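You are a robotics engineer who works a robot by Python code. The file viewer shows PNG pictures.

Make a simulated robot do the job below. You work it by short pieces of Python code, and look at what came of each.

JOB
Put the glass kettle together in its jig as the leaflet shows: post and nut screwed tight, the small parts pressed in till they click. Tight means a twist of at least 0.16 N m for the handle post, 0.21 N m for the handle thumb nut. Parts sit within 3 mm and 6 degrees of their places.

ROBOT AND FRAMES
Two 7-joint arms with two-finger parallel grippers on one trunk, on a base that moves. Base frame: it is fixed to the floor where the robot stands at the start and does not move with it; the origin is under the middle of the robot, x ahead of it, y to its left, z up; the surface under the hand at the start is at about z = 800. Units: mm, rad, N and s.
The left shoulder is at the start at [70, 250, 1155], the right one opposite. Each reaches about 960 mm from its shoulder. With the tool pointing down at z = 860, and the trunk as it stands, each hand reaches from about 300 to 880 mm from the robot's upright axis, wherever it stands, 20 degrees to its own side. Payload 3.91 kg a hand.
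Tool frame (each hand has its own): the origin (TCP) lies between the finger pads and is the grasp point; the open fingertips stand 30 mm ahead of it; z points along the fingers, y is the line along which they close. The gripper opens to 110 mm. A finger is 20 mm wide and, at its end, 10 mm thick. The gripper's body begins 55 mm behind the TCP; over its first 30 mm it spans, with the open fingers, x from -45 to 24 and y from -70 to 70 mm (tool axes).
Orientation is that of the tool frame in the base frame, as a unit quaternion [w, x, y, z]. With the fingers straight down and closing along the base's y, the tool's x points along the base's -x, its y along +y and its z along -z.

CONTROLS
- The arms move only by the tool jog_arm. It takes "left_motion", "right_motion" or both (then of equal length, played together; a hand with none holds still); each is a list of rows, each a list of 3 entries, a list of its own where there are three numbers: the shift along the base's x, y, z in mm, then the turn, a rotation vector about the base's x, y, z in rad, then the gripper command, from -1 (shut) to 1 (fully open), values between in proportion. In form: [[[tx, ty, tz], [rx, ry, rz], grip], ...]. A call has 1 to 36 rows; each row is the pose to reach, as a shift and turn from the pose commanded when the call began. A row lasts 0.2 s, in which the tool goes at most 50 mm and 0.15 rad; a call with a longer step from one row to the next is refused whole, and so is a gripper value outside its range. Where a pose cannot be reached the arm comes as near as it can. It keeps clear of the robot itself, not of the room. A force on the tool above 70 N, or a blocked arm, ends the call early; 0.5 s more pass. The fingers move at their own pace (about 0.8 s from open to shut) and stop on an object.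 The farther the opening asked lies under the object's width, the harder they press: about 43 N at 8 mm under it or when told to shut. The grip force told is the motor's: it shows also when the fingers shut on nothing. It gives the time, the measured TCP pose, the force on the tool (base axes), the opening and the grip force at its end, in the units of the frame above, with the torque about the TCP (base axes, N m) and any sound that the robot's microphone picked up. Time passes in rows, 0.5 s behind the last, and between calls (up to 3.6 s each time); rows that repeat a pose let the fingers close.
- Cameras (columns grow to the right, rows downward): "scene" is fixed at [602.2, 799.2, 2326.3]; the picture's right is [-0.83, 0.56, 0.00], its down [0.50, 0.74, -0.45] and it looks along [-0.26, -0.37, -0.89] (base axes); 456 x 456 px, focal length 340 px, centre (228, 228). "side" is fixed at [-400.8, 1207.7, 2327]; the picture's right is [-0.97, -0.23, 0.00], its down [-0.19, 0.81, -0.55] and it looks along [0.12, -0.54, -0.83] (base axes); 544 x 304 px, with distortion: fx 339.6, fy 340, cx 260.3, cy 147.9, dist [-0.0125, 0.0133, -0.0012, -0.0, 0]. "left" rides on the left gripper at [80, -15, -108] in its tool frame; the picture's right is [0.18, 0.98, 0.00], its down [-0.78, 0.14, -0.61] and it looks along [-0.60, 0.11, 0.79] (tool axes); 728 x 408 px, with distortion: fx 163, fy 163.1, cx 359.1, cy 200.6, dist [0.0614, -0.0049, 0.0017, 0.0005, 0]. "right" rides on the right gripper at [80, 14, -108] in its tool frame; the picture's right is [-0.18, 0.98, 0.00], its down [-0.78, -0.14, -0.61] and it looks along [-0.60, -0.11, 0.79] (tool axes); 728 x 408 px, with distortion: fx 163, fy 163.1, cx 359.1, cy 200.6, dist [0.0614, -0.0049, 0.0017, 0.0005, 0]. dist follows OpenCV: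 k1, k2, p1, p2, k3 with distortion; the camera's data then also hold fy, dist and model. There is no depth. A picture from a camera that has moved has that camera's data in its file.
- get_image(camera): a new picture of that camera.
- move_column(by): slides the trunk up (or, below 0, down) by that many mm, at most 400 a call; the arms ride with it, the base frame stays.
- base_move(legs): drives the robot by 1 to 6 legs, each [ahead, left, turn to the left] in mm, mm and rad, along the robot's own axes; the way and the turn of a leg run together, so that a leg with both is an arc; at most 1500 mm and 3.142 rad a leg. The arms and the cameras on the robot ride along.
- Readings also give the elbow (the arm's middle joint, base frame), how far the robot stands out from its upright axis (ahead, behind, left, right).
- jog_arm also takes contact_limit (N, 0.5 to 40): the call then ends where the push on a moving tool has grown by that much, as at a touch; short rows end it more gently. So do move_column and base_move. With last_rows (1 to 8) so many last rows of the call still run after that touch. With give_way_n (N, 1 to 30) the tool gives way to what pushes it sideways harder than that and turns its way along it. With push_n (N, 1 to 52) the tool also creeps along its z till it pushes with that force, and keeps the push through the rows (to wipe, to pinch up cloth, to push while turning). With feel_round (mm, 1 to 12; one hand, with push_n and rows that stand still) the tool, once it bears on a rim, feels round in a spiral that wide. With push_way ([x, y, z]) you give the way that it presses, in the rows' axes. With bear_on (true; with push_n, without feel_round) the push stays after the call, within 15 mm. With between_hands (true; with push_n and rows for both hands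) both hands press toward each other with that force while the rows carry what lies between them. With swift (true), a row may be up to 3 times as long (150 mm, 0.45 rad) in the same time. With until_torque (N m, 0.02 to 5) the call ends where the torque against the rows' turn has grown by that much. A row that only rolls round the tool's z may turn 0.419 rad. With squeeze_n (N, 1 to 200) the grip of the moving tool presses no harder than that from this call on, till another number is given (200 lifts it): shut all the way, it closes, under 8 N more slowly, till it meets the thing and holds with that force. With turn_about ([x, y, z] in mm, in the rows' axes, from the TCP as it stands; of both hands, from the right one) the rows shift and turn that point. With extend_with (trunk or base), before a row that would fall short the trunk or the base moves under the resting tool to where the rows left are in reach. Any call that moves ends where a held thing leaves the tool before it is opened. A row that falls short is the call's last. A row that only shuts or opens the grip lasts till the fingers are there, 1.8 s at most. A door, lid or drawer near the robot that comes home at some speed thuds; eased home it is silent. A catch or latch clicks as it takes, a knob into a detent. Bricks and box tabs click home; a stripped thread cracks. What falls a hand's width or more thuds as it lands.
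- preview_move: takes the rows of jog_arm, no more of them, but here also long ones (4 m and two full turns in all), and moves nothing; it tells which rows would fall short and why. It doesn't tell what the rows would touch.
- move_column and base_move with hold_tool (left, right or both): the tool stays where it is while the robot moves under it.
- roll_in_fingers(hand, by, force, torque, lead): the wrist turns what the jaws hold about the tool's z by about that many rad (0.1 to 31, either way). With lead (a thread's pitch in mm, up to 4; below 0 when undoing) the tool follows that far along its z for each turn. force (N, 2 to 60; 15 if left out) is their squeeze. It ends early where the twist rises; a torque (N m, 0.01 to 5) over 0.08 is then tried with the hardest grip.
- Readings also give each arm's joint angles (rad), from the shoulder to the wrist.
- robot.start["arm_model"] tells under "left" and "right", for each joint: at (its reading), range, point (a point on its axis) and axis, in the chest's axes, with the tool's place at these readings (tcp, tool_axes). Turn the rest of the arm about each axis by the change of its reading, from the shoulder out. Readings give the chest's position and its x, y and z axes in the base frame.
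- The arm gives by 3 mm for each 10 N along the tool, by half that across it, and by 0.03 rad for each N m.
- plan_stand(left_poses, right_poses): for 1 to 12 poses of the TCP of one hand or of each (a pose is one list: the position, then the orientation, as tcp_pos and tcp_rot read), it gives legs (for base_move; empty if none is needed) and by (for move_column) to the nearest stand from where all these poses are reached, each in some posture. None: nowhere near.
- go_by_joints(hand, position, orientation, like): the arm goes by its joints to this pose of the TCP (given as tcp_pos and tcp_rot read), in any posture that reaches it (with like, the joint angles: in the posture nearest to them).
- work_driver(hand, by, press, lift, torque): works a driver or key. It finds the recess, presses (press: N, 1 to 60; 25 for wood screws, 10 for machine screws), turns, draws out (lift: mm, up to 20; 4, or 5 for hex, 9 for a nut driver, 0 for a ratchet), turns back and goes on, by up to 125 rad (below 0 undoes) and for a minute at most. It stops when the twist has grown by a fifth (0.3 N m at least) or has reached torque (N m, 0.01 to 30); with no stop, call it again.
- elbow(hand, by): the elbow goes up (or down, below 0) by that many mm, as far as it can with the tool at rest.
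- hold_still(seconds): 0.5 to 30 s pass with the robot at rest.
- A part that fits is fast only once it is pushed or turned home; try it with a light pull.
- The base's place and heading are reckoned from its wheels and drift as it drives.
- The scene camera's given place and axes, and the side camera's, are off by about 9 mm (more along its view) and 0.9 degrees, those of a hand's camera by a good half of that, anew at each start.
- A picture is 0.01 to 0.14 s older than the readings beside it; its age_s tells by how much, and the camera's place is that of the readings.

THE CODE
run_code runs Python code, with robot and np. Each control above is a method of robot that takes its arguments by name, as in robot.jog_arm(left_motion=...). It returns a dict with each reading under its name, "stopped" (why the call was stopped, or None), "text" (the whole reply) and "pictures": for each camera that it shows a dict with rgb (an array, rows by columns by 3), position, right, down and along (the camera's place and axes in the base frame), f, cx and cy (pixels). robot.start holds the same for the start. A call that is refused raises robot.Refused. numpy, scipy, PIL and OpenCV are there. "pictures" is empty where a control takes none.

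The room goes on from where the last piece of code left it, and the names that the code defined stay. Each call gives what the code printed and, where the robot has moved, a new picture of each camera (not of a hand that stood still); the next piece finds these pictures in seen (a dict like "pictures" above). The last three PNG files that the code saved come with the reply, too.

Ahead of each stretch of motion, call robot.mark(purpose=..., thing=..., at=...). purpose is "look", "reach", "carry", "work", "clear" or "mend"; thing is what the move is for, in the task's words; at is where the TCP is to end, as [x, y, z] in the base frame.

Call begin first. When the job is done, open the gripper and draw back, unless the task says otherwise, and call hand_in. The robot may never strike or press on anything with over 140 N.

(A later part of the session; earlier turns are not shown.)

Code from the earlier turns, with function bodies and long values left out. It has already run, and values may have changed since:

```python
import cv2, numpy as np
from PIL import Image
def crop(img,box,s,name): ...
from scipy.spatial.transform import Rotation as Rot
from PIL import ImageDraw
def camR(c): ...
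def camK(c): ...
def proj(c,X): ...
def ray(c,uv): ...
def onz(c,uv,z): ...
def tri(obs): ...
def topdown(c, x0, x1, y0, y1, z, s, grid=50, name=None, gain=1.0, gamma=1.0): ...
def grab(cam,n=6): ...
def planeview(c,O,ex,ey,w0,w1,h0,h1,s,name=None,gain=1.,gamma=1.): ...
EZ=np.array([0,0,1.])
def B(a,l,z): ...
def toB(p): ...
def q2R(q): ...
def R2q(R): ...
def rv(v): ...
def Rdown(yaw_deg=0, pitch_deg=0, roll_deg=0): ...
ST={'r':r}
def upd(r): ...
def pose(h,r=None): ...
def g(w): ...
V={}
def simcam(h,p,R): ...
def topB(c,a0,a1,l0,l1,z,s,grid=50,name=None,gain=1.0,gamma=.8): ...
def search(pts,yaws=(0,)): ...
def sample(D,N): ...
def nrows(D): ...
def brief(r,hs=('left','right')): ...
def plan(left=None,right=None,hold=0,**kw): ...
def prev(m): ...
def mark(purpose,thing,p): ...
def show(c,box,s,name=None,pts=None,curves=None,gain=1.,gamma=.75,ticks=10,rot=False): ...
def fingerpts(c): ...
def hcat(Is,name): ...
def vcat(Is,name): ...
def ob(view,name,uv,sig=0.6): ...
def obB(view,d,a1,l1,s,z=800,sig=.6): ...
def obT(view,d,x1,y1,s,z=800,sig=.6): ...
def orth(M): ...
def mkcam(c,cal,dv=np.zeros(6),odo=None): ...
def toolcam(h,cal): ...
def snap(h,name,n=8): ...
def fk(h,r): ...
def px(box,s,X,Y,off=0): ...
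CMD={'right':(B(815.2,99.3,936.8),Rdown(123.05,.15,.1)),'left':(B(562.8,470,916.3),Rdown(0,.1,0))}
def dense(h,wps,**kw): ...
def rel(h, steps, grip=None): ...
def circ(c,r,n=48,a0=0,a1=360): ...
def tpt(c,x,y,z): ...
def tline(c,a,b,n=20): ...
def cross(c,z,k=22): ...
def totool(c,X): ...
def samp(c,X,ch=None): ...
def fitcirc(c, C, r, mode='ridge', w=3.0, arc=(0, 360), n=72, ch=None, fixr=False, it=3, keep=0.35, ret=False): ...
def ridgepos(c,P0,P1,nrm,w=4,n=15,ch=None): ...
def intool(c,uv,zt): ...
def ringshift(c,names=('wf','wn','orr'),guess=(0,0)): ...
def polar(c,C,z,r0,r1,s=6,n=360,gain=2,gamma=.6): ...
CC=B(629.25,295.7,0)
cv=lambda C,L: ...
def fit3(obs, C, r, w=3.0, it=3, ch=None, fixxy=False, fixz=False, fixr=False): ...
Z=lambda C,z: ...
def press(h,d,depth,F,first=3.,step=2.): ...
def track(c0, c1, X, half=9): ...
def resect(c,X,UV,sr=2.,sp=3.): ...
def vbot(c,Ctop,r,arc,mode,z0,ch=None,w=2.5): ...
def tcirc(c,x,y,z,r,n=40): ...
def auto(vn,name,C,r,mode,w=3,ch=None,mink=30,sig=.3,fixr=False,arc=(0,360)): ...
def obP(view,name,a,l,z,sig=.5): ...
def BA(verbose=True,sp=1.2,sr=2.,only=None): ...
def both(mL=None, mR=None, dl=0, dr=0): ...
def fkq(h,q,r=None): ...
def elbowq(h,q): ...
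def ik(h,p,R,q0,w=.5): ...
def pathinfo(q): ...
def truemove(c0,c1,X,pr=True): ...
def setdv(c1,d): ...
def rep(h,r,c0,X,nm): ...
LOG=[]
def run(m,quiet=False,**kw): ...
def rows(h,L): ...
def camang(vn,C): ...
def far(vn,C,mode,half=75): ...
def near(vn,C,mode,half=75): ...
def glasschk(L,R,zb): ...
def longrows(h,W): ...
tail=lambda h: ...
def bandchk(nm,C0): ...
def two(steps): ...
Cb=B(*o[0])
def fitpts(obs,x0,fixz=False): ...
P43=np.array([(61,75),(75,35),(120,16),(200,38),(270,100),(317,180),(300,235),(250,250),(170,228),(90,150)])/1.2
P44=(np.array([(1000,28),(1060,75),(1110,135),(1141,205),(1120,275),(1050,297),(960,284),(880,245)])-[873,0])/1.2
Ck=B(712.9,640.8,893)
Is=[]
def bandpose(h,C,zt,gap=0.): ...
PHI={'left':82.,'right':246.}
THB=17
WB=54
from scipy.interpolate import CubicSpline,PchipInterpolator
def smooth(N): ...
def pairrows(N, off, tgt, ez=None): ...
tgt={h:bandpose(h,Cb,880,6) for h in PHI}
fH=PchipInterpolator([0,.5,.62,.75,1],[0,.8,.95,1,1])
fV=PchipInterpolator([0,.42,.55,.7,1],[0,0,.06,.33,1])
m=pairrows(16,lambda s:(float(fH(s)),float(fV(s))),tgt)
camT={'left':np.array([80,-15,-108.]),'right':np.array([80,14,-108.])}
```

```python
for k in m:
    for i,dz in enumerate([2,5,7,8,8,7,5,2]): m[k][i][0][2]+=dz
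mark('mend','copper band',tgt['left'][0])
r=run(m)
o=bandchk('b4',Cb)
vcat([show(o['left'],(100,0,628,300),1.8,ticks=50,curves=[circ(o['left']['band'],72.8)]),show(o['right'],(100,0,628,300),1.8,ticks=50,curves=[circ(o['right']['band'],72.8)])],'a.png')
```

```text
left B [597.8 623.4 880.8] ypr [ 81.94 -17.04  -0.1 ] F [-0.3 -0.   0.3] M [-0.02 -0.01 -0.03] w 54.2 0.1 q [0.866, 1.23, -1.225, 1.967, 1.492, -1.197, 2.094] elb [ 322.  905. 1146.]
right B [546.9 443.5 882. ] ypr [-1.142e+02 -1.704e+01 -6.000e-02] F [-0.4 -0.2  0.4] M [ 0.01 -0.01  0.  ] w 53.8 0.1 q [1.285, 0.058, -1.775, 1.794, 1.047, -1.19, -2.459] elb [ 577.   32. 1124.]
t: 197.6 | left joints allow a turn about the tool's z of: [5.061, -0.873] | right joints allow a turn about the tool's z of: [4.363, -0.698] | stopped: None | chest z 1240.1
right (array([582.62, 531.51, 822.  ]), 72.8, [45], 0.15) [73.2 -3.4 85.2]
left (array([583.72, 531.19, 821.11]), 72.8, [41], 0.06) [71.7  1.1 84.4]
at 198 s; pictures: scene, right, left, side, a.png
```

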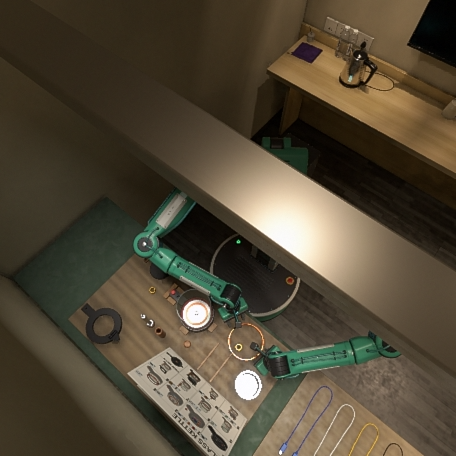

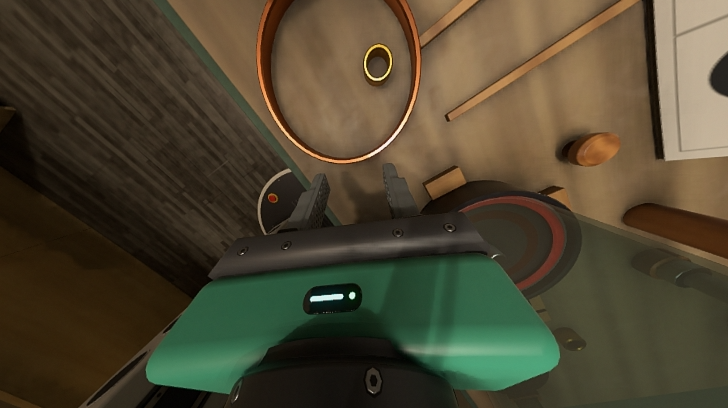

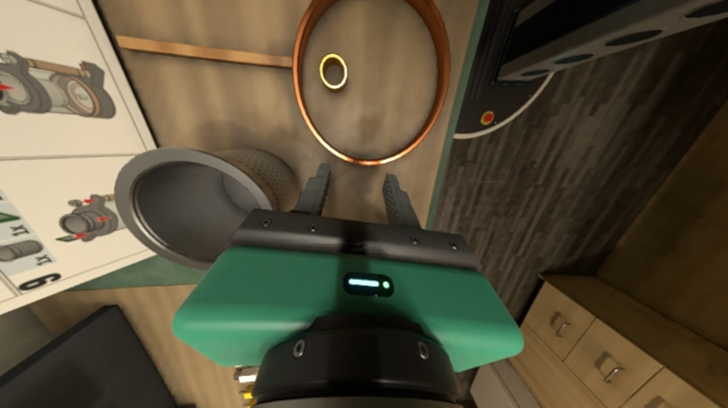

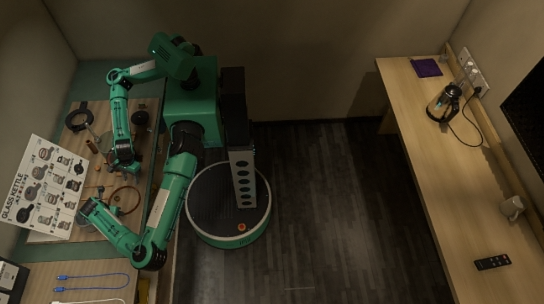

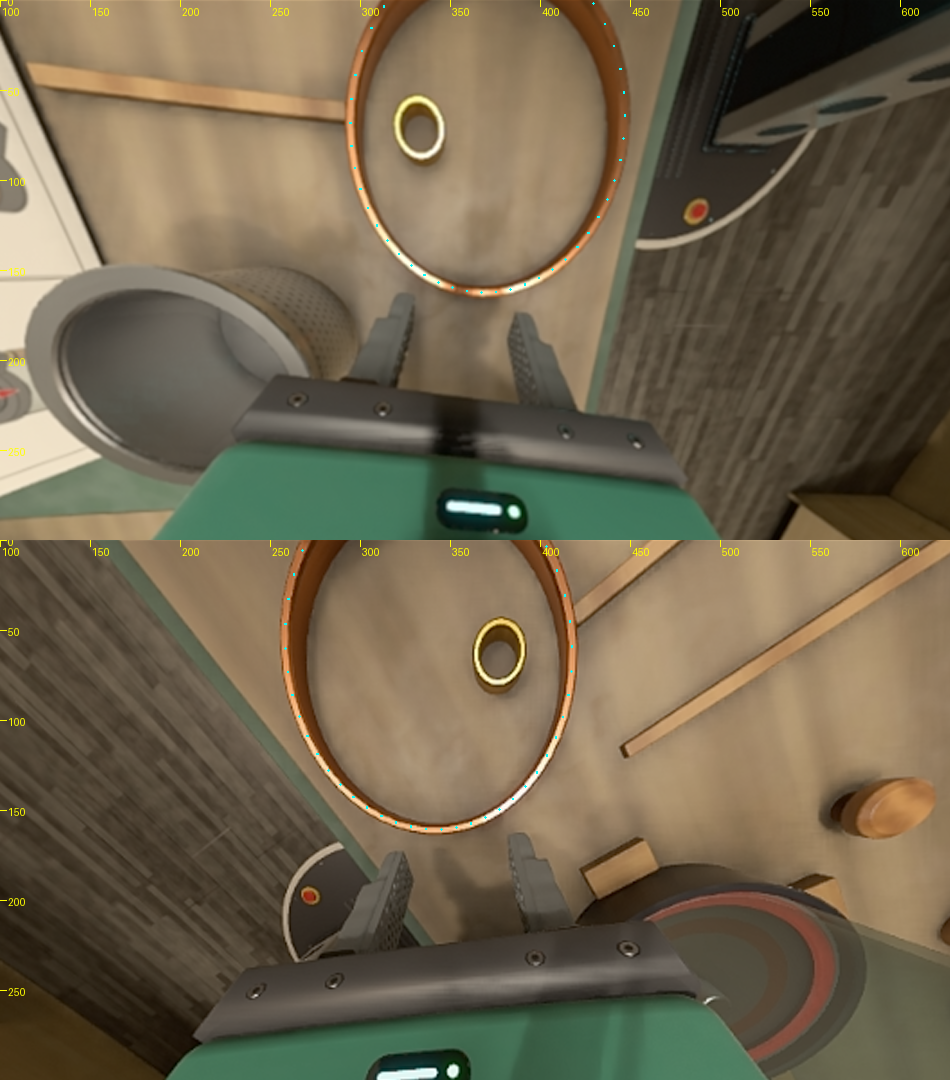

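```python
cl,cr=V['b4l'],V['b4r']
Pf=np.array([(190,266),(120,272),(60,297),(27,345),(35,395),(80,440),(150,475),(255,295),(295,340)])/1.8+[100,0]
print(fitpts([('b4l',Pf),('L43',P43),('L44',P44)],np.r_[B(715,637,890),52]))
print('ferrule',fit3([(cl,'ridge',(0,360)),(cr,'ridge',(0,360))],B(622,527,821),13,w=5,it=4))
print('ferrule L',fit3([(cl,'ridge',(0,360))],B(622,527,821),13,w=5,it=4,fixz=True),'R',fit3([(cr,'ridge',(0,360))],B(622,527,821),13,w=5,it=4,fixz=True))
Ck=B(713,640,893)
for h in PHI:
    p,R=bandpose(h,V['b4'+h[0]]['band'],842,3);print(h,toB(p).round(1))
    if h=='left':
        T=(circ(Ck,50)-p)@R;i=np.argmin(np.abs(T[:,1])+0*T[:,0]);print('flange in tool',T[np.argsort(np.abs(T[:,1]))[:7]].round(0))
```

```text
(array([715.5, 639.9, 890.2]), np.float64(51.1), np.float64(4.1))
ferrule (array([620.4 , 521.93, 822.04]), 11.49, [60, 60], 0.37)
ferrule L (array([620.98, 521.52, 821.  ]), 11.54, [60], 0.03) R (array([620.11, 522.31, 821.  ]), 11.59, [60], 0.03)
left [596.5 622.1 842. ]
flange in tool [[-17. -63. -59.]
 [-23. -63. -60.]
 [-11. -63. -57.]
 [-30. -64. -62.]
 [ -5. -65. -55.]
 [-35. -67. -64.]
 [  1. -67. -53.]]
right [545.3 447.6 842. ]
at 198 s; pictures: none, as the robot has not moved
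```

```python
PHI={'left':86.,'right':247.}
tgt={h:bandpose(h,V['b4'+h[0]]['band'],842.0+(V['b4'+h[0]]['band'][2]-821.5)*0.5,3) for h in PHI}
fH=PchipInterpolator([0,.5,1],[0,.9,1])
m=pairrows(9,lambda s:(float(fH(s)),s),tgt,ez=np.array([.1,.25,.4,.55,.68,.8,.9,.96,1]))
mark('mend','copper band',tgt['left'][0])
r=run(m,contact_limit=5)
o=bandchk('b5',Cb)
vcat([show(o['left'],(200,100,528,260),2.8,ticks=50),show(o['right'],(200,100,528,260),2.8,ticks=50)],'a.png')
```

```text
left B [589.  622.6 841.1] ypr [ 85.85 -16.79  -0.37] F [-0.9  0.1 -0.1] M [ 0.   -0.02  0.01] w 54.2 0.0 q [0.798, 1.216, -1.25, 1.95, 1.419, -1.105, 2.166] elb [ 317.  905. 1137.]
right B [546.3 446.1 841. ] ypr [-1.1314e+02 -1.7030e+01 -6.0000e-02] F [-0.4  0.3  1.3] M [ 0.   -0.02  0.01] w 53.8 0.0 q [1.23, 0.044, -1.822, 1.731, 1.0, -1.134, -2.491] elb [ 571.   37. 1102.]
t: 199.9 | left joints allow a turn about the tool's z of: [5.061, -0.873] | right joints allow a turn about the tool's z of: [4.189, -0.873] | stopped: None | chest z 1240.1
right (array([583.07, 531.23, 822.47]), 72.8, [50], 0.06) [83.2  0.4 44.9]
left (array([583.08, 532.94, 820.95]), 72.8, [40], 0.07) [80.2 -0.3 45.3]
at 200 s; pictures: scene, right, left, side, a.png
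```

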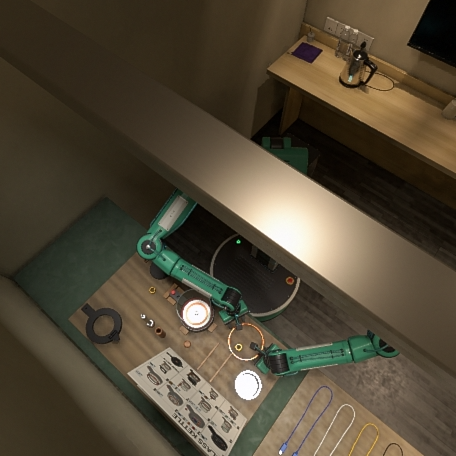

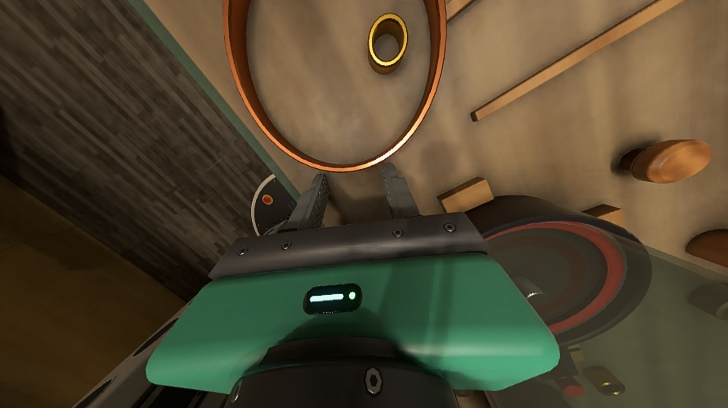

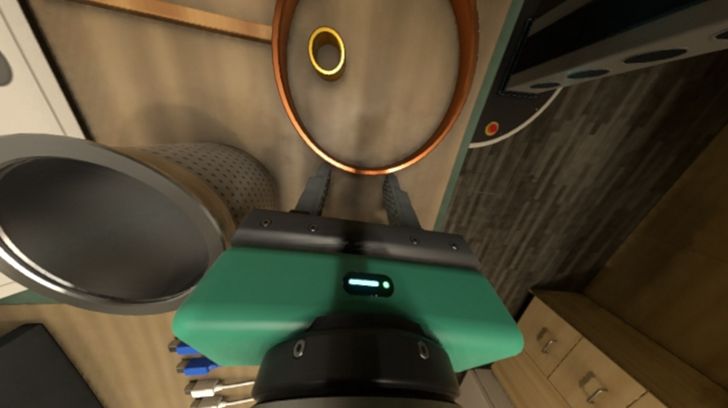

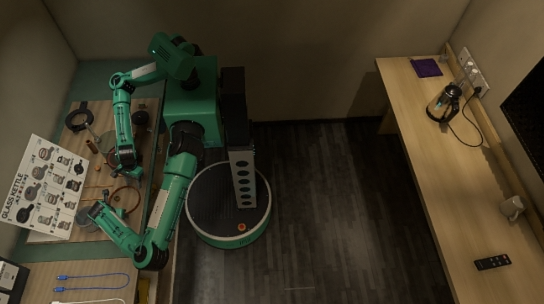

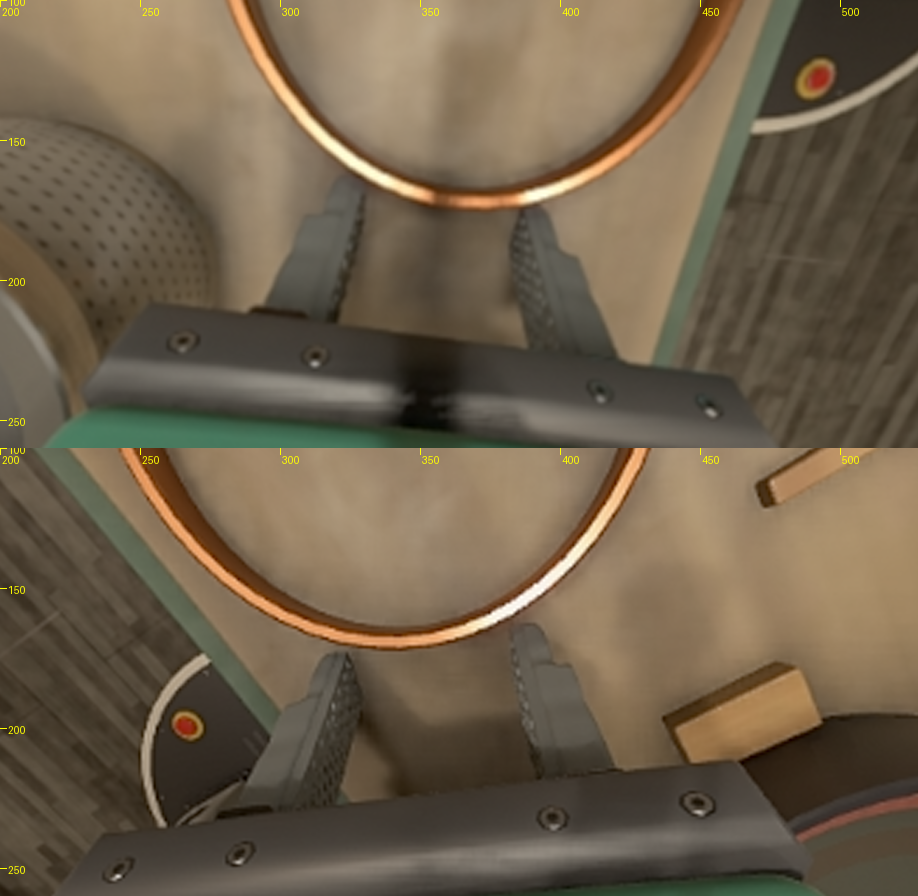

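```python
mark('mend','copper band',pose('left')[0])
m={**rel('left',[(0,0,0)]*8),**rel('right',[(0,0,0.8)]*8)}
r=run(m,push_n=30,between_hands=True)
print([l for l in r['text'].split('\n') if 'mean' in l])
o=bandchk('b6',Cb)
```

```text
left B [587.2 619.3 841.1] ypr [ 86.63 -14.93  -0.53] F [ 5.6 27.1 -0.4] M [ 0.77 -0.12  0.12] w 54.9 2.1 q [0.801, 1.206, -1.251, 1.969, 1.368, -1.129, 2.224] elb [ 322.  900. 1132.]
right B [548.7 453.1 839.8] ypr [-113.55  -15.18    0.41] F [ -6.8 -27.4   5.9] M [-0.66  0.14 -0.27] w 54.9 4.4 q [1.236, 0.012, -1.819, 1.695, 1.03, -1.162, -2.494] elb [ 573.   48. 1101.]
t: 201.7 | left joints allow a turn about the tool's z of: [5.236, -0.698] | right joints allow a turn about the tool's z of: [4.014, -0.873] | stopped: None | chest z 1241.4
['left_mean force: [-1.35, 24.49, -0.06]', 'right_mean force: [0.8, -25.8, 5.11]']
right (array([583.55, 532.11, 821.4 ]), 72.8, [53], 0.06) [78.5  0.1 40.4]
left (array([582.61, 533.64, 820.29]), 72.8, [53], 0.08) [77.5 -0.1 42.2]
at 202 s; pictures: scene, right, left, side
```

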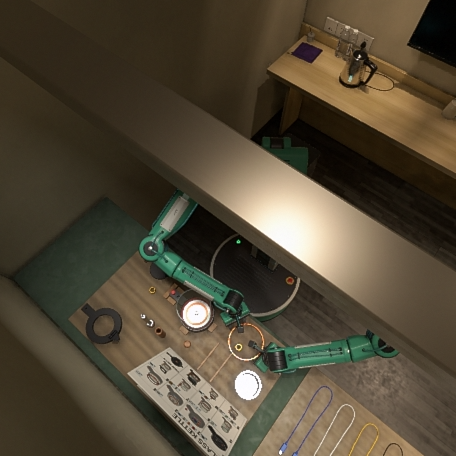

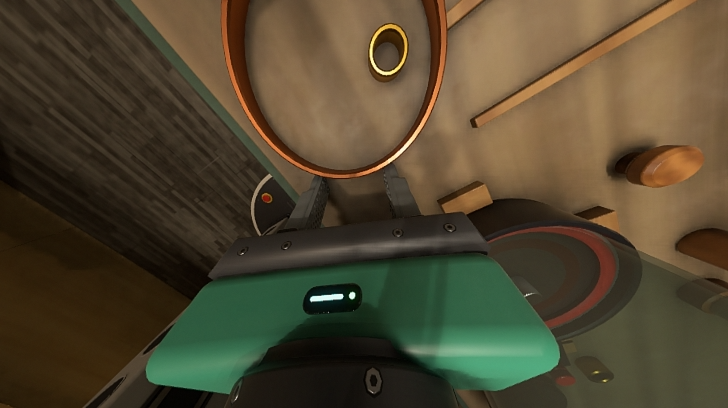

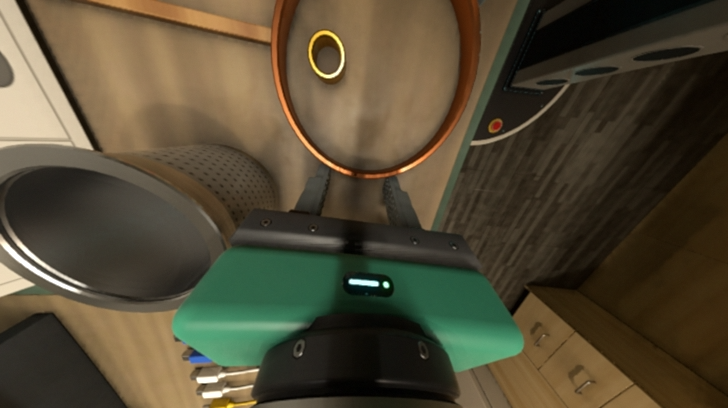

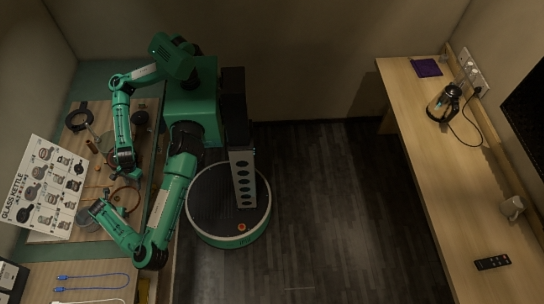

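```python
def col(by,**kw):
    z0=ST['r']['chest position'][2]
    r=upd(robot.move_column(by=by,**kw));LOG.append(r['text'])
    for h in CMD: CMD[h]=pose(h)
    brief(r);return r
mark('carry','copper band',pose('left')[0]+[0,0,192])
r=col(192)
o=bandchk('b7',Cb+[0,0,192])
print('cam dist',np.linalg.norm(o['left']['position']-o['right']['position']).round(1))
```

```text
left B [ 588.   618.4 1033.6] ypr [ 86.86 -14.96  -0.66] F [ 5.8 28.5  0.3] M [ 0.74 -0.18  0.23] w 55.5 4.1 q [0.798, 1.208, -1.25, 1.974, 1.365, -1.126, 2.229] elb [ 321.  905. 1326.]
right B [ 550.4  454.  1029.3] ypr [-113.55  -14.86    0.43] F [ -6.1 -27.3  -0.8] M [-0.74  0.22 -0.21] w 55.4 4.4 q [1.232, 0.012, -1.822, 1.691, 1.031, -1.162, -2.496] elb [ 571.   48. 1294.]
t: 204.6 | stopped: None | chest z 1433.6
right (array([ 585.38,  533.1 , 1012.38]), 72.8, [52], 0.05) [79.2  0.2 38.5]
left (array([ 584.1 ,  532.9 , 1011.49]), 72.8, [43], 0.06) [76.9 -0.2 43.4]
cam dist 78.1
at 205 s; pictures: scene, right, left, side
```

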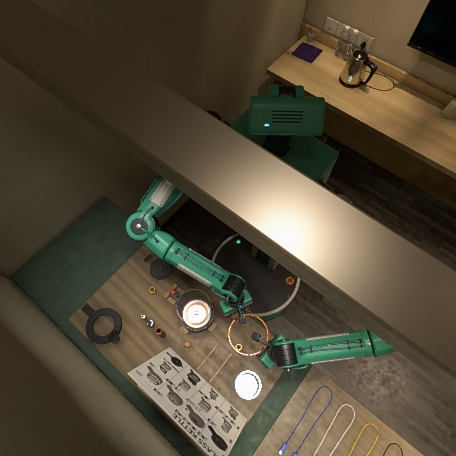

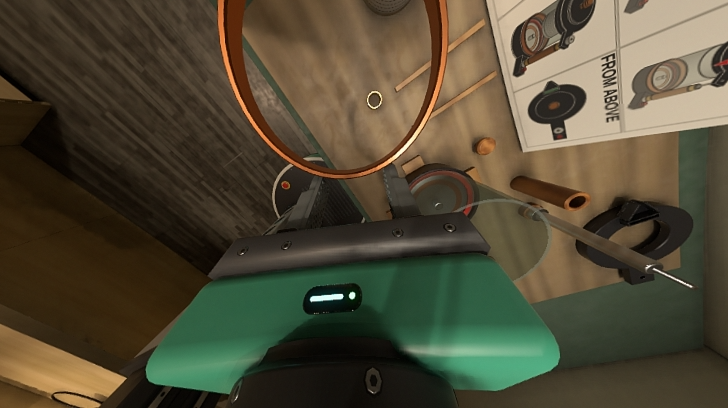

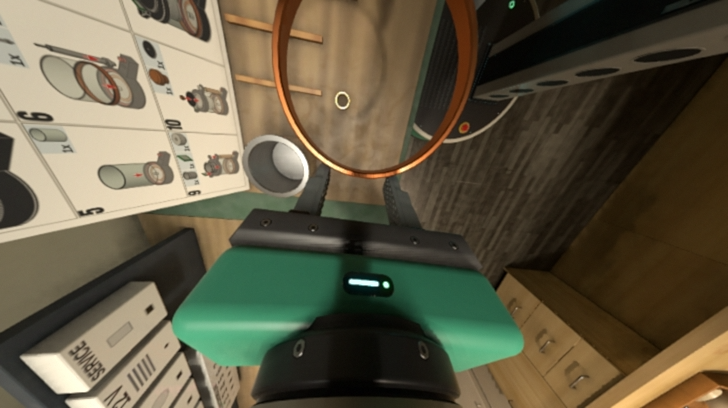

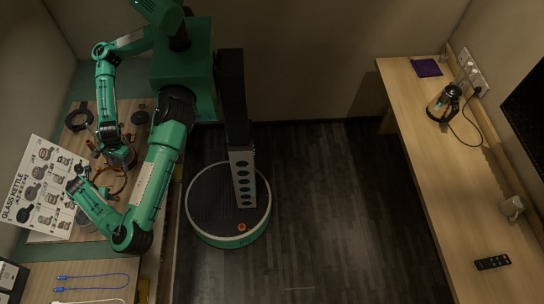

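```python
def ramp(N,k=3):
    w=np.ones(N)
    for i in range(k): w[i]=w[-1-i]=(i+1)/(k+1)
    return np.cumsum(w)/w.sum()
def carry2(d,N,dzr=0,F=31,k=3,**kw):
    d=np.array(d,float);s=ramp(N,k)
    m={**rel('left',[d*x for x in s]),**rel('right',[(d+[0,0,dzr])*x for x in s])}
    r=run(m,push_n=F,between_hands=True,**kw);return r
D=np.array([45.6,-237.4,0])
mark('carry','copper band',pose('left')[0]+B(*D))
r=carry2(D/3,14,dzr=2)
o=bandchk('b8',Cb+[0,0,192]+B(*D/3))
```

```text
left B [ 603.   538.3 1034.4] ypr [ 86.7  -14.76  -0.54] F [ 6.  30.3  0.8] M [ 0.81 -0.09  0.08] w 55.5 3.9 q [0.827, 1.03, -1.255, 1.979, 1.264, -1.211, 2.407] elb [ 368.  867. 1286.]
right B [ 564.   375.5 1031. ] ypr [-113.79  -14.69    0.41] F [ -5.1 -29.4  -1.2] M [-0.79  0.12 -0.29] w 55.4 4.5 q [1.264, 0.204, -1.843, 1.834, 1.025, -1.131, -2.532] elb [ 570.  -28. 1309.]
t: 207.7 | left joints allow a turn about the tool's z of: [5.411, -0.698] | right joints allow a turn about the tool's z of: [5.236, -1.047] | stopped: None | chest z 1433.2
right (array([ 599.2 ,  454.26, 1013.2 ]), 72.8, [53], 0.09) [78.9  0.1 39.1]
left (array([ 598.63,  452.89, 1013.08]), 72.8, [45], 0.06) [77.3 -0.2 42.4]
at 208 s; pictures: scene, right, left, side
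```

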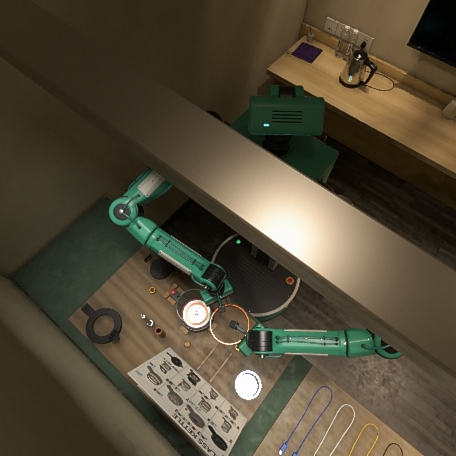

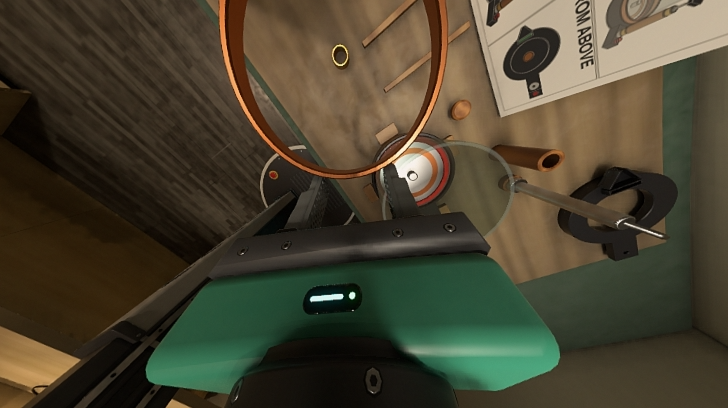

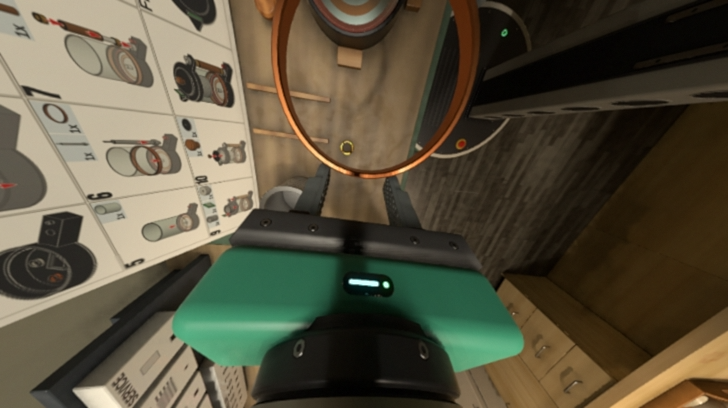

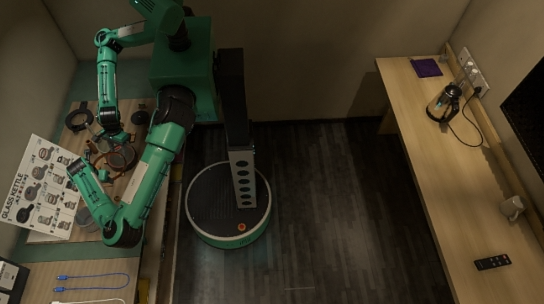

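```python
Cn=(o['left']['band']+o['right']['band'])/2
D=np.array([630.3,295.6,0])-toB(Cn);D[2]=0;print(D)
for h in('left','right'):
    p,R=pose(h);print(h,ik(h,p+B(*D),R,np.array(ST['r'][h+'_joint angles']))[0].round(2))
s=ramp(24);pr=robot.preview_move(**two([D*x for x in s]));print(pr['text'])
if 'every row' in pr['text']:
    r=carry2(D,24,dzr=1)
    o=bandchk('b9',Cn+B(*D))
    vcat([show(o['left'],(240,0,500,220),3,ticks=20),show(o['right'],(200,0,460,220),3,ticks=20)],'a.png')
```

```text
[  31.385 -157.975    0.   ]
left [ 0.91  0.64 -1.31  1.86  1.14 -1.33  2.65]
right [ 1.32  0.59 -1.9   1.99  1.06 -1.01 -2.76]
every row is in reach
left B [ 635.5  380.1 1034.1] ypr [ 86.72 -14.74  -0.37] F [ 7.4 29.4 -0.7] M [ 0.76 -0.09  0.16] w 55.5 4.5 q [0.885, 0.637, -1.279, 1.854, 1.127, -1.349, 2.642] elb [ 460.  759. 1223.]
right B [ 595.4  215.5 1034.2] ypr [-113.96  -14.69    0.39] F [ -7.8 -29.2   0.1] M [-0.8   0.11 -0.24] w 55.2 5.2 q [1.325, 0.595, -1.894, 1.995, 1.063, -1.009, -2.754] elb [ 524. -175. 1347.]
t: 213.0 | left joints allow a turn about the tool's z of: [5.76, -1.047] | right joints allow a turn about the tool's z of: [6.283, -0.698] | stopped: None | chest z 1431.1
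right (array([ 630.64,  293.83, 1014.61]), 72.8, [39], 0.08) [78.2  0.1 40.7]
left (array([ 631.05,  294.73, 1013.87]), 72.8, [46], 0.06) [77.6 -0.2 41.3]
at 213 s; pictures: scene, right, left, side, a.png
```

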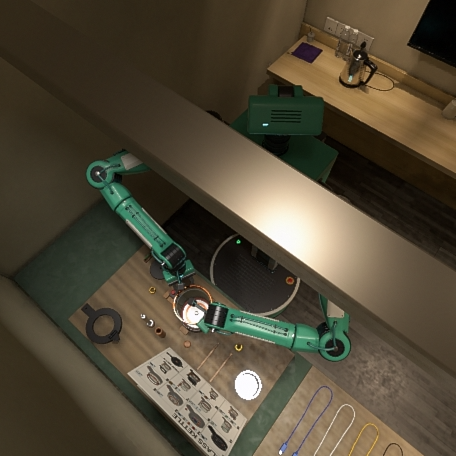

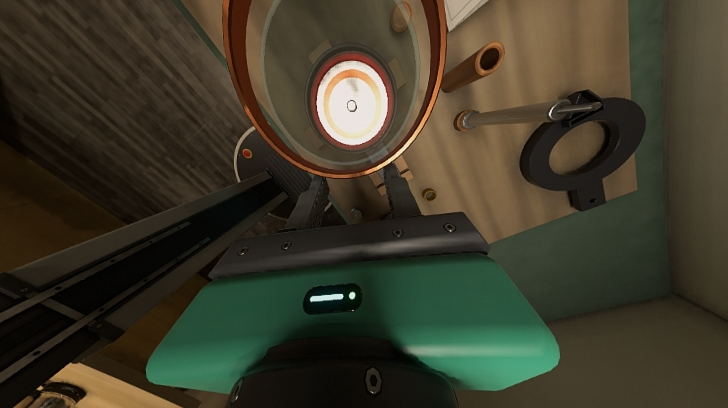

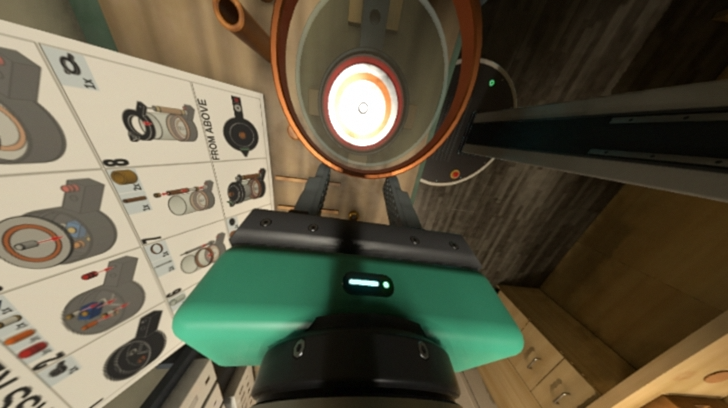

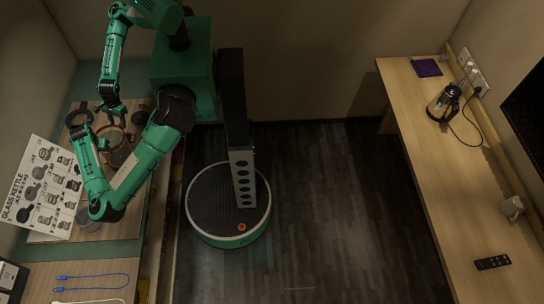

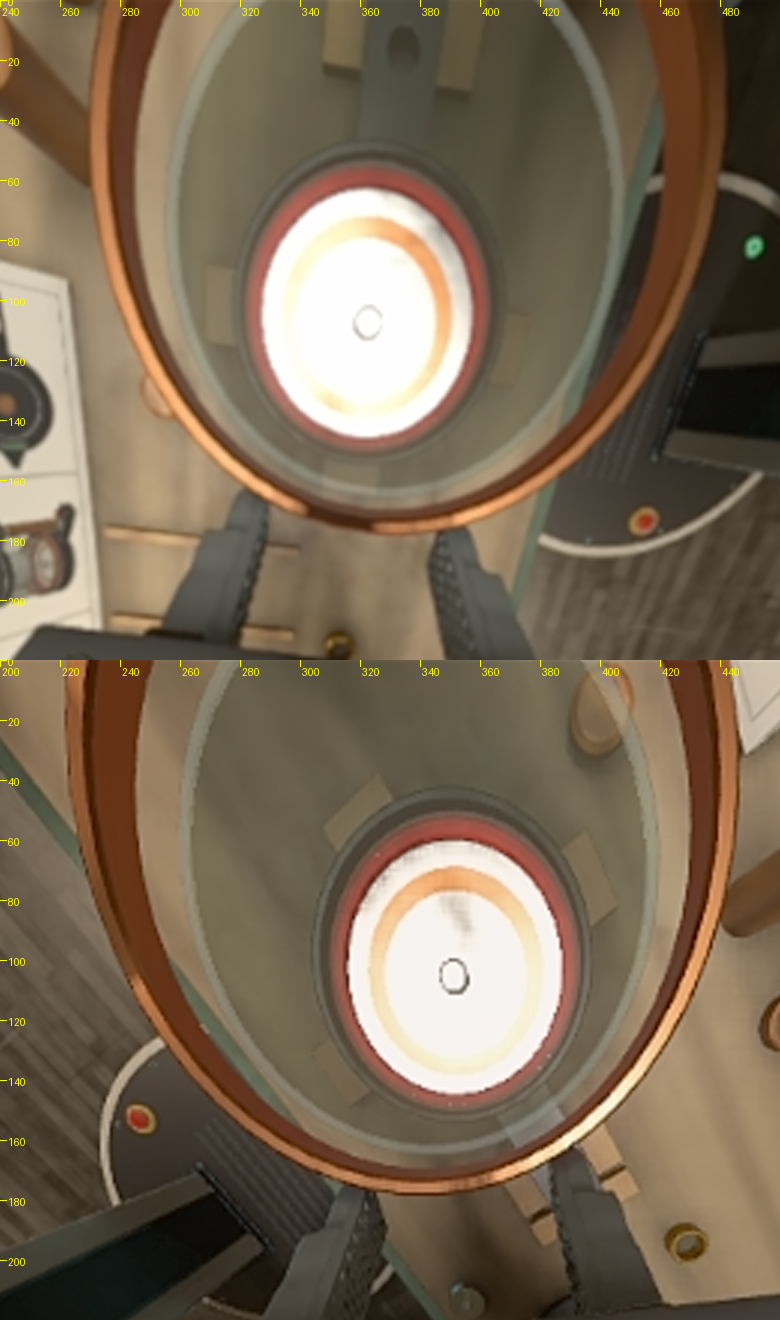

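```python
def glasschk(nm,zb):
    out=[];Is=[]
    for h in('left','right'):
        c=V[nm+h[0]];ph=PHI[h]
        G=fit3([(c,'ridge',(ph-120,ph+120))],B(630.3,295.6,980),67.5,w=4,fixr=True,it=4)
        Bb=fit3([(c,'dn',(ph-110,ph-35)),(c,'dn',(ph+35,ph+110))],Z(c['band'],c['band'][2]-15),71,w=2.5,fixz=True,it=3)
        S=fit3([(c,'dn',(0,360))],B(630.3,295.6,838),61,w=5,fixz=True,it=3)
        print(h,'glass',G,'\n   band bottom',Bb,'top',toB(c['band']).round(2),'\n   heater',S)
        Is.append(show(c,(240,0,500,200) if h=='left' else (200,0,460,200),3,ticks=20,curves=[circ(B(*G[0]),67.5),circ(B(*Bb[0]),Bb[1])]));out.append(G[0]-Bb[0])
    hcat(Is,'a.png');return out
print(glasschk('b9',999))
```

```text
left glass (array([630.06, 295.12, 981.76]), 67.5, [27], 0.09) 
   band bottom (array([630.85, 294.38, 998.87]), 70.57, [60, 27], 0.08) top [ 631.05  294.73 1013.87] 
   heater (array([630.08, 295.81, 838.  ]), 60.23, [60], 0.14)
right glass (array([629.42, 294.36, 982.3 ]), 67.5, [30], 0.1) 
   band bottom (array([630.41, 293.47, 999.61]), 70.23, [47, 60], 0.08) top [ 630.64  293.83 1014.61] 
   heater (array([628.64, 294.59, 838.  ]), 59.97, [60], 0.16)
[array([ -0.79,   0.74, -17.11]), array([ -0.99,   0.89, -17.31])]
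at 213 s; pictures: a.png
```

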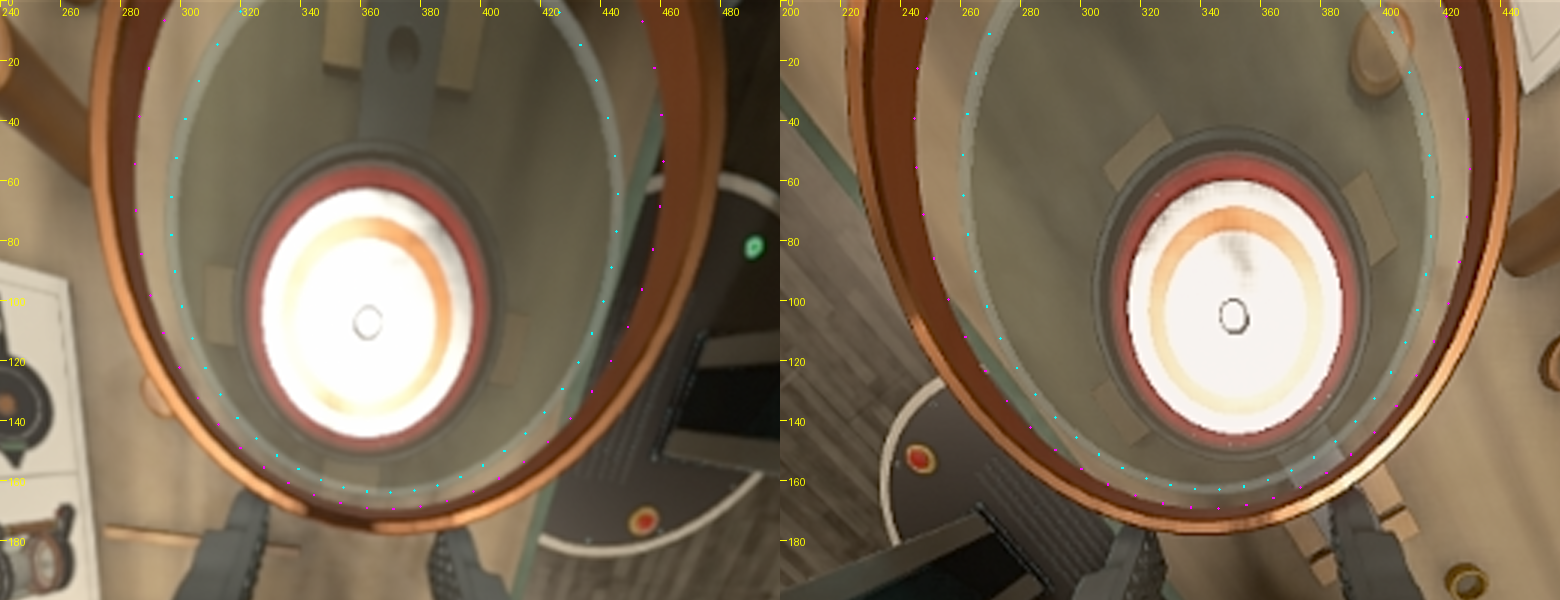

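```python
mark('carry','copper band',pose('left')[0]+B(-.9,.8,-150))
s=ramp(5,2);sh=np.array([.4,.8,1,1,1])
m=two([(-.9*a,.8*a,-12*b) for a,b in zip(sh,s)])
r=run(m,push_n=31,between_hands=True)
o=bandchk('b10',o['left']['band']+[0,0,-12])
print(glasschk('b10',0))
```

```text
left B [ 634.4  380.6 1021.6] ypr [ 86.65 -14.59  -0.4 ] F [ 5.4 30.5 -1. ] M [ 0.82 -0.17  0.1 ] w 55.5 4.1 q [0.869, 0.634, -1.286, 1.838, 1.112, -1.332, 2.632] elb [ 461.  756. 1220.]
right B [ 594.8  215.9 1020.5] ypr [-113.96  -14.69    0.39] F [ -6.6 -30.8  -0.2] M [-0.86  0.19 -0.33] w 55.2 6.0 q [1.306, 0.586, -1.902, 1.977, 1.044, -0.998, -2.751] elb [ 523. -172. 1334.]
t: 214.3 | left joints allow a turn about the tool's z of: [5.76, -1.222] | right joints allow a turn about the tool's z of: [6.283, -0.698] | stopped: None | chest z 1431.1
right (array([ 630.11,  294.32, 1001.1 ]), 72.8, [44], 0.09) [78.2  0.2 40.6]
left (array([ 629.76,  295.25, 1001.05]), 72.8, [48], 0.07) [77.5 -0.1 41.4]
left glass (array([630.56, 295.21, 982.94]), 67.5, [54], 0.26) 
   band bottom (array([629.61, 295.02, 986.05]), 70.55, [60, 31], 0.08) top [ 629.76  295.25 1001.05] 
   heater (array([629.6 , 296.28, 838.  ]), 60.01, [60], 0.16)
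right glass (array([630.23, 294.27, 981.79]), 67.5, [32], 0.15) 
   band bottom (array([629.87, 294.09, 986.1 ]), 70.34, [59, 58], 0.08) top [ 630.11  294.32 1001.1 ] 
   heater (array([629.06, 294.77, 838.  ]), 59.69, [60], 0.15)
[array([ 0.95,  0.19, -3.11]), array([ 0.36,  0.18, -4.31])]
at 214 s; pictures: scene, right, left, side, a.png
```

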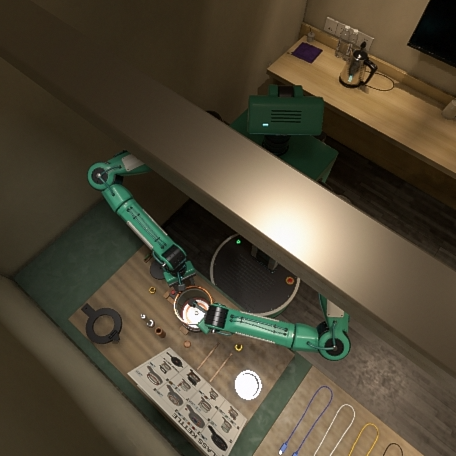

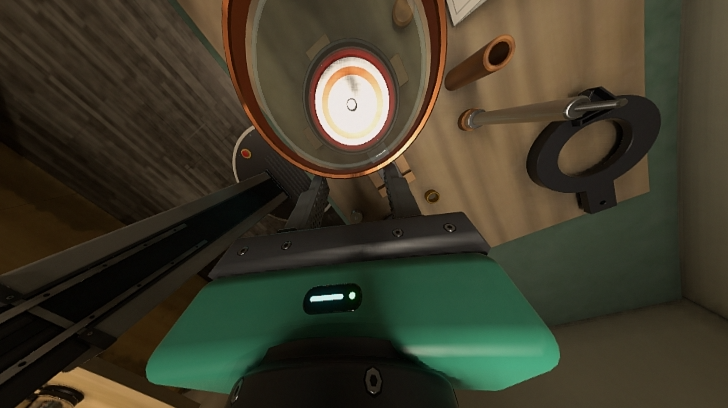

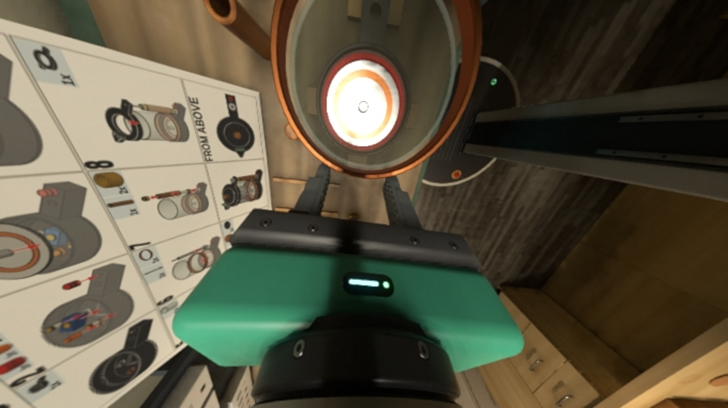

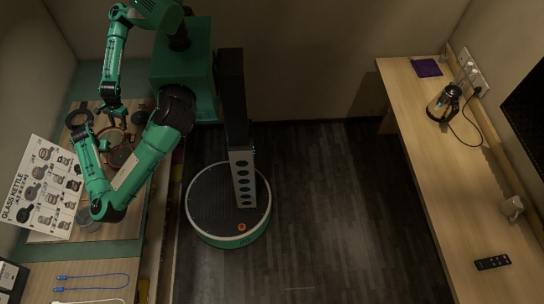

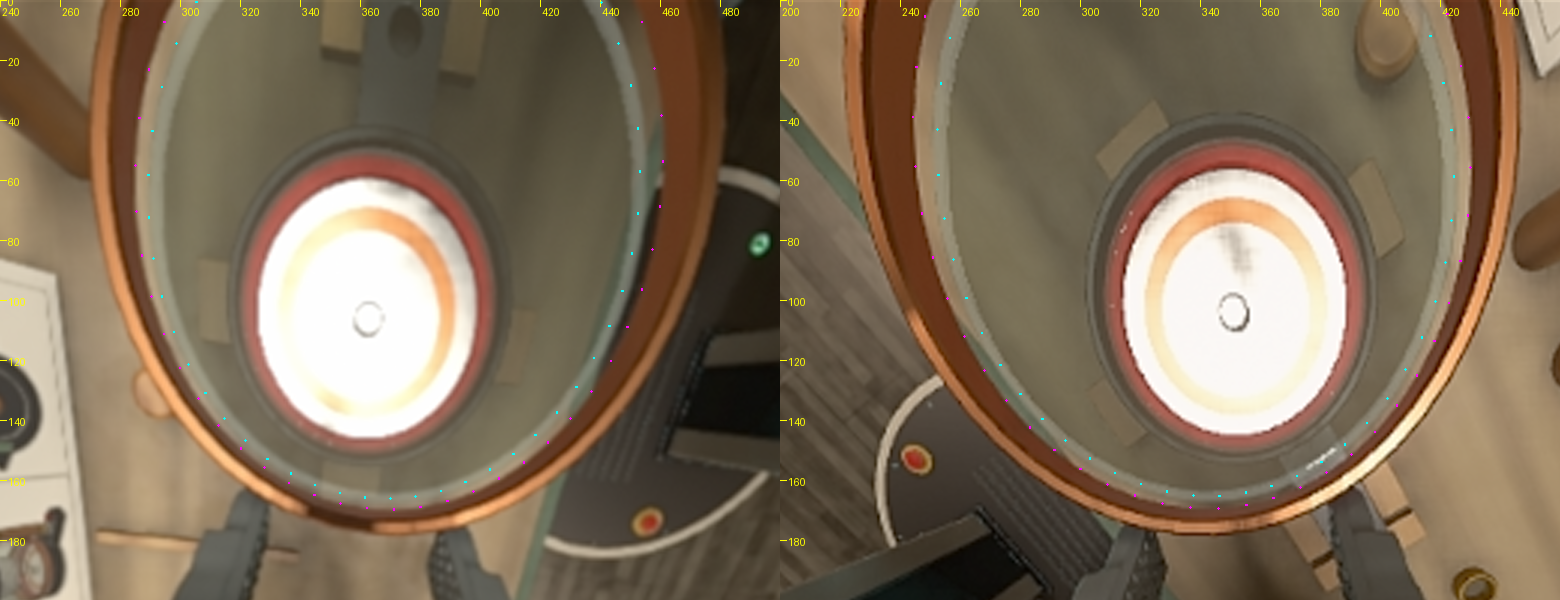

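```python
r=col(-139,contact_limit=4)
cl=snap('left','b11l');cr=snap('right','b11r')
```

```text
left B [633.6 381.2 886.3] ypr [ 86.86 -14.28  -0.57] F [0.4 1.8 0.2] M [ 0.06 -0.03  0.09] w 54.4 0.3 q [0.871, 0.634, -1.29, 1.838, 1.107, -1.332, 2.634] elb [ 458.  758. 1090.]
right B [594.5 214.2 886.9] ypr [-114.2   -14.36    0.39] F [-0.1 -2.3  0. ] M [-0.05  0.   -0.01] w 54.2 0.2 q [1.306, 0.585, -1.906, 1.974, 1.047, -0.998, -2.749] elb [ 527. -170. 1202.]
t: 223.2 | stopped: the force on the tool changed by as much as was asked; the commanded pose is now the measured one | stopped: the force on the tool changed by as much as was asked; the commanded pose is now the measured one | chest z 1298.3
at 223 s; pictures: scene, right, left, side
```

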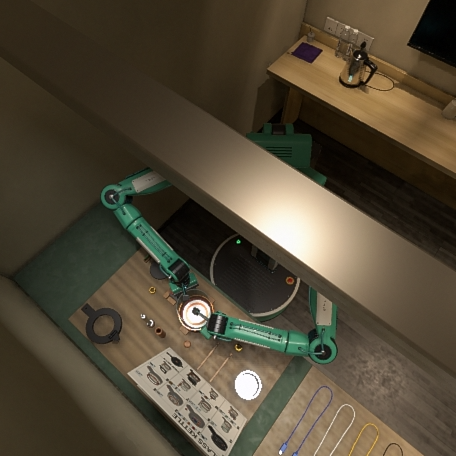

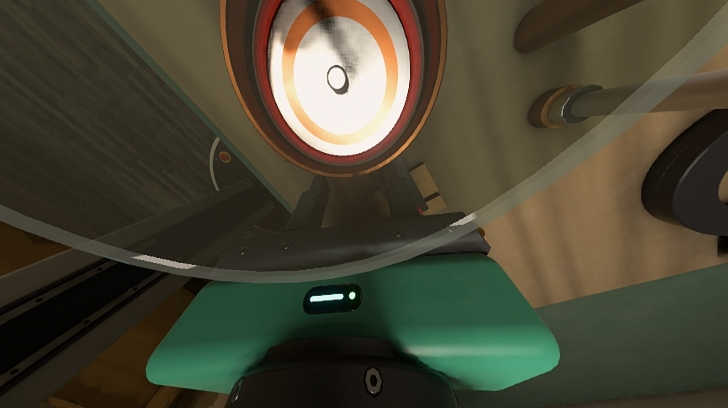

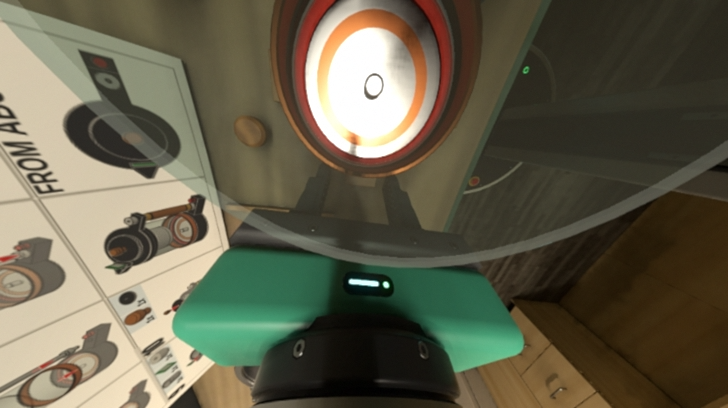

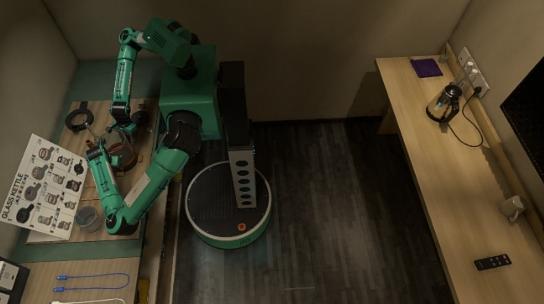

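```python
Is=[]
for k in ['b7r','b8r','b9r','b11r','R36']:
    c=V[k];uv=proj(c,np.array([B(787,166,806),B(787,166,1000)]));x0,y0=uv.min(0)-18;x1,y1=uv.max(0)+18;x1=min(x1,728);y0=max(y0,0)
    print(k,toB(c['position']).round(0),uv.round(0).tolist())
    Is.append(show(c,(x0,y0,x1,y1),4,pts=[B(787,166,z) for z in(806,830,965,992)],ticks=20))
vcat(Is[:3],'a.png');vcat(Is[3:],'b.png')
```

```text
b7r [ 585.  491. 1154.] [[525.0, 209.0], [702.0, 293.0]]
b8r [ 599.  412. 1156.] [[507.0, 181.0], [678.0, 241.0]]
b9r [ 631.  252. 1159.] [[462.0, 119.0], [607.0, 102.0]]
b11r [ 630.  252. 1011.] [[544.0, 107.0], [-10000.0, -10000.0]]
Traceback (most recent call last):
  File "code128", line 5, in <module>
    Is.append(show(c,(x0,y0,x1,y1),4,pts=[B(787,166,z) for z in(806,830,965,992)],ticks=20))
              ~~~~^^^^^^^^^^^^^^^^^^^^^^^^^^^^^^^^^^^^^^^^^^^^^^^^^^^^^^^^^^^^^^^^^^^^^^^^^
  File "code10", line 6, in show
    im=cv2.remap(np.asarray(c['rgb'],np.float32),U.astype(np.float32),Vv.astype(np.float32),cv2.INTER_CUBIC)
cv2.error: OpenCV(4.12.0) /io/opencv/modules/imgproc/src/imgwarp.cpp:1713: error: (-215:Assertion failed) dst.cols < SHRT_MAX && dst.rows < SHRT_MAX && src.cols < SHRT_MAX && src.rows < SHRT_MAX in function 'remap'
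at 223 s; pictures: none, as the robot has not moved
```

```python
def elev(c,P,z0,z1,hw,s,gain=1.,gamma=.75,tick=10,label=''):
    c=V[c] if isinstance(c,str) else c
    d=(P-c['position'])*[1,1,0];d/=np.linalg.norm(d);ex=np.cross(d,EZ)
    xs=np.arange(-hw*s,hw*s)/s+.5/s;zs=z1-np.arange((z1-z0)*s)/s-.5/s
    X,Zz=np.meshgrid(xs,zs);W=Z(P,0)+X[...,None]*ex+Zz[...,None]*EZ
    uv=proj(c,W.reshape(-1,3)).reshape(X.shape+(2,)).astype(np.float32)
    im=cv2.remap(np.asarray(c['rgb'],np.float32),uv[...,0],uv[...,1],cv2.INTER_CUBIC)
    I=Image.fromarray((np.clip(im*gain/255,0,1)**gamma*255).astype(np.uint8));dr=ImageDraw.Draw(I,'RGBA')
    for z in range(int(np.ceil(z0/tick)*tick),int(z1),tick): dr.line([(0,(z1-z)*s),(8,(z1-z)*s)],fill=(255,255,0));dr.text((9,(z1-z)*s-5),str(z),fill=(255,255,0))
    for x in range(-int(hw//5)*5,int(hw)+1,5): dr.line([((x+hw)*s,0),((x+hw)*s,8 if x else I.height)],fill=(0,255,255,255 if x else 60))
    dr.text((I.width-60,12),label+' %.0f'%np.degrees(np.arctan2(toB(d)[1],toB(d)[0])),fill=(255,255,0))
    return I
Pp=B(787,166,806)
hcat([elev(k,Pp,795,1005,25,4.5,label=k) for k in ['b7r','b9r','b10r','b11r','R36','R23','R24','R2']],'a.png')
```

```text
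at 223 s; pictures: a.png
```

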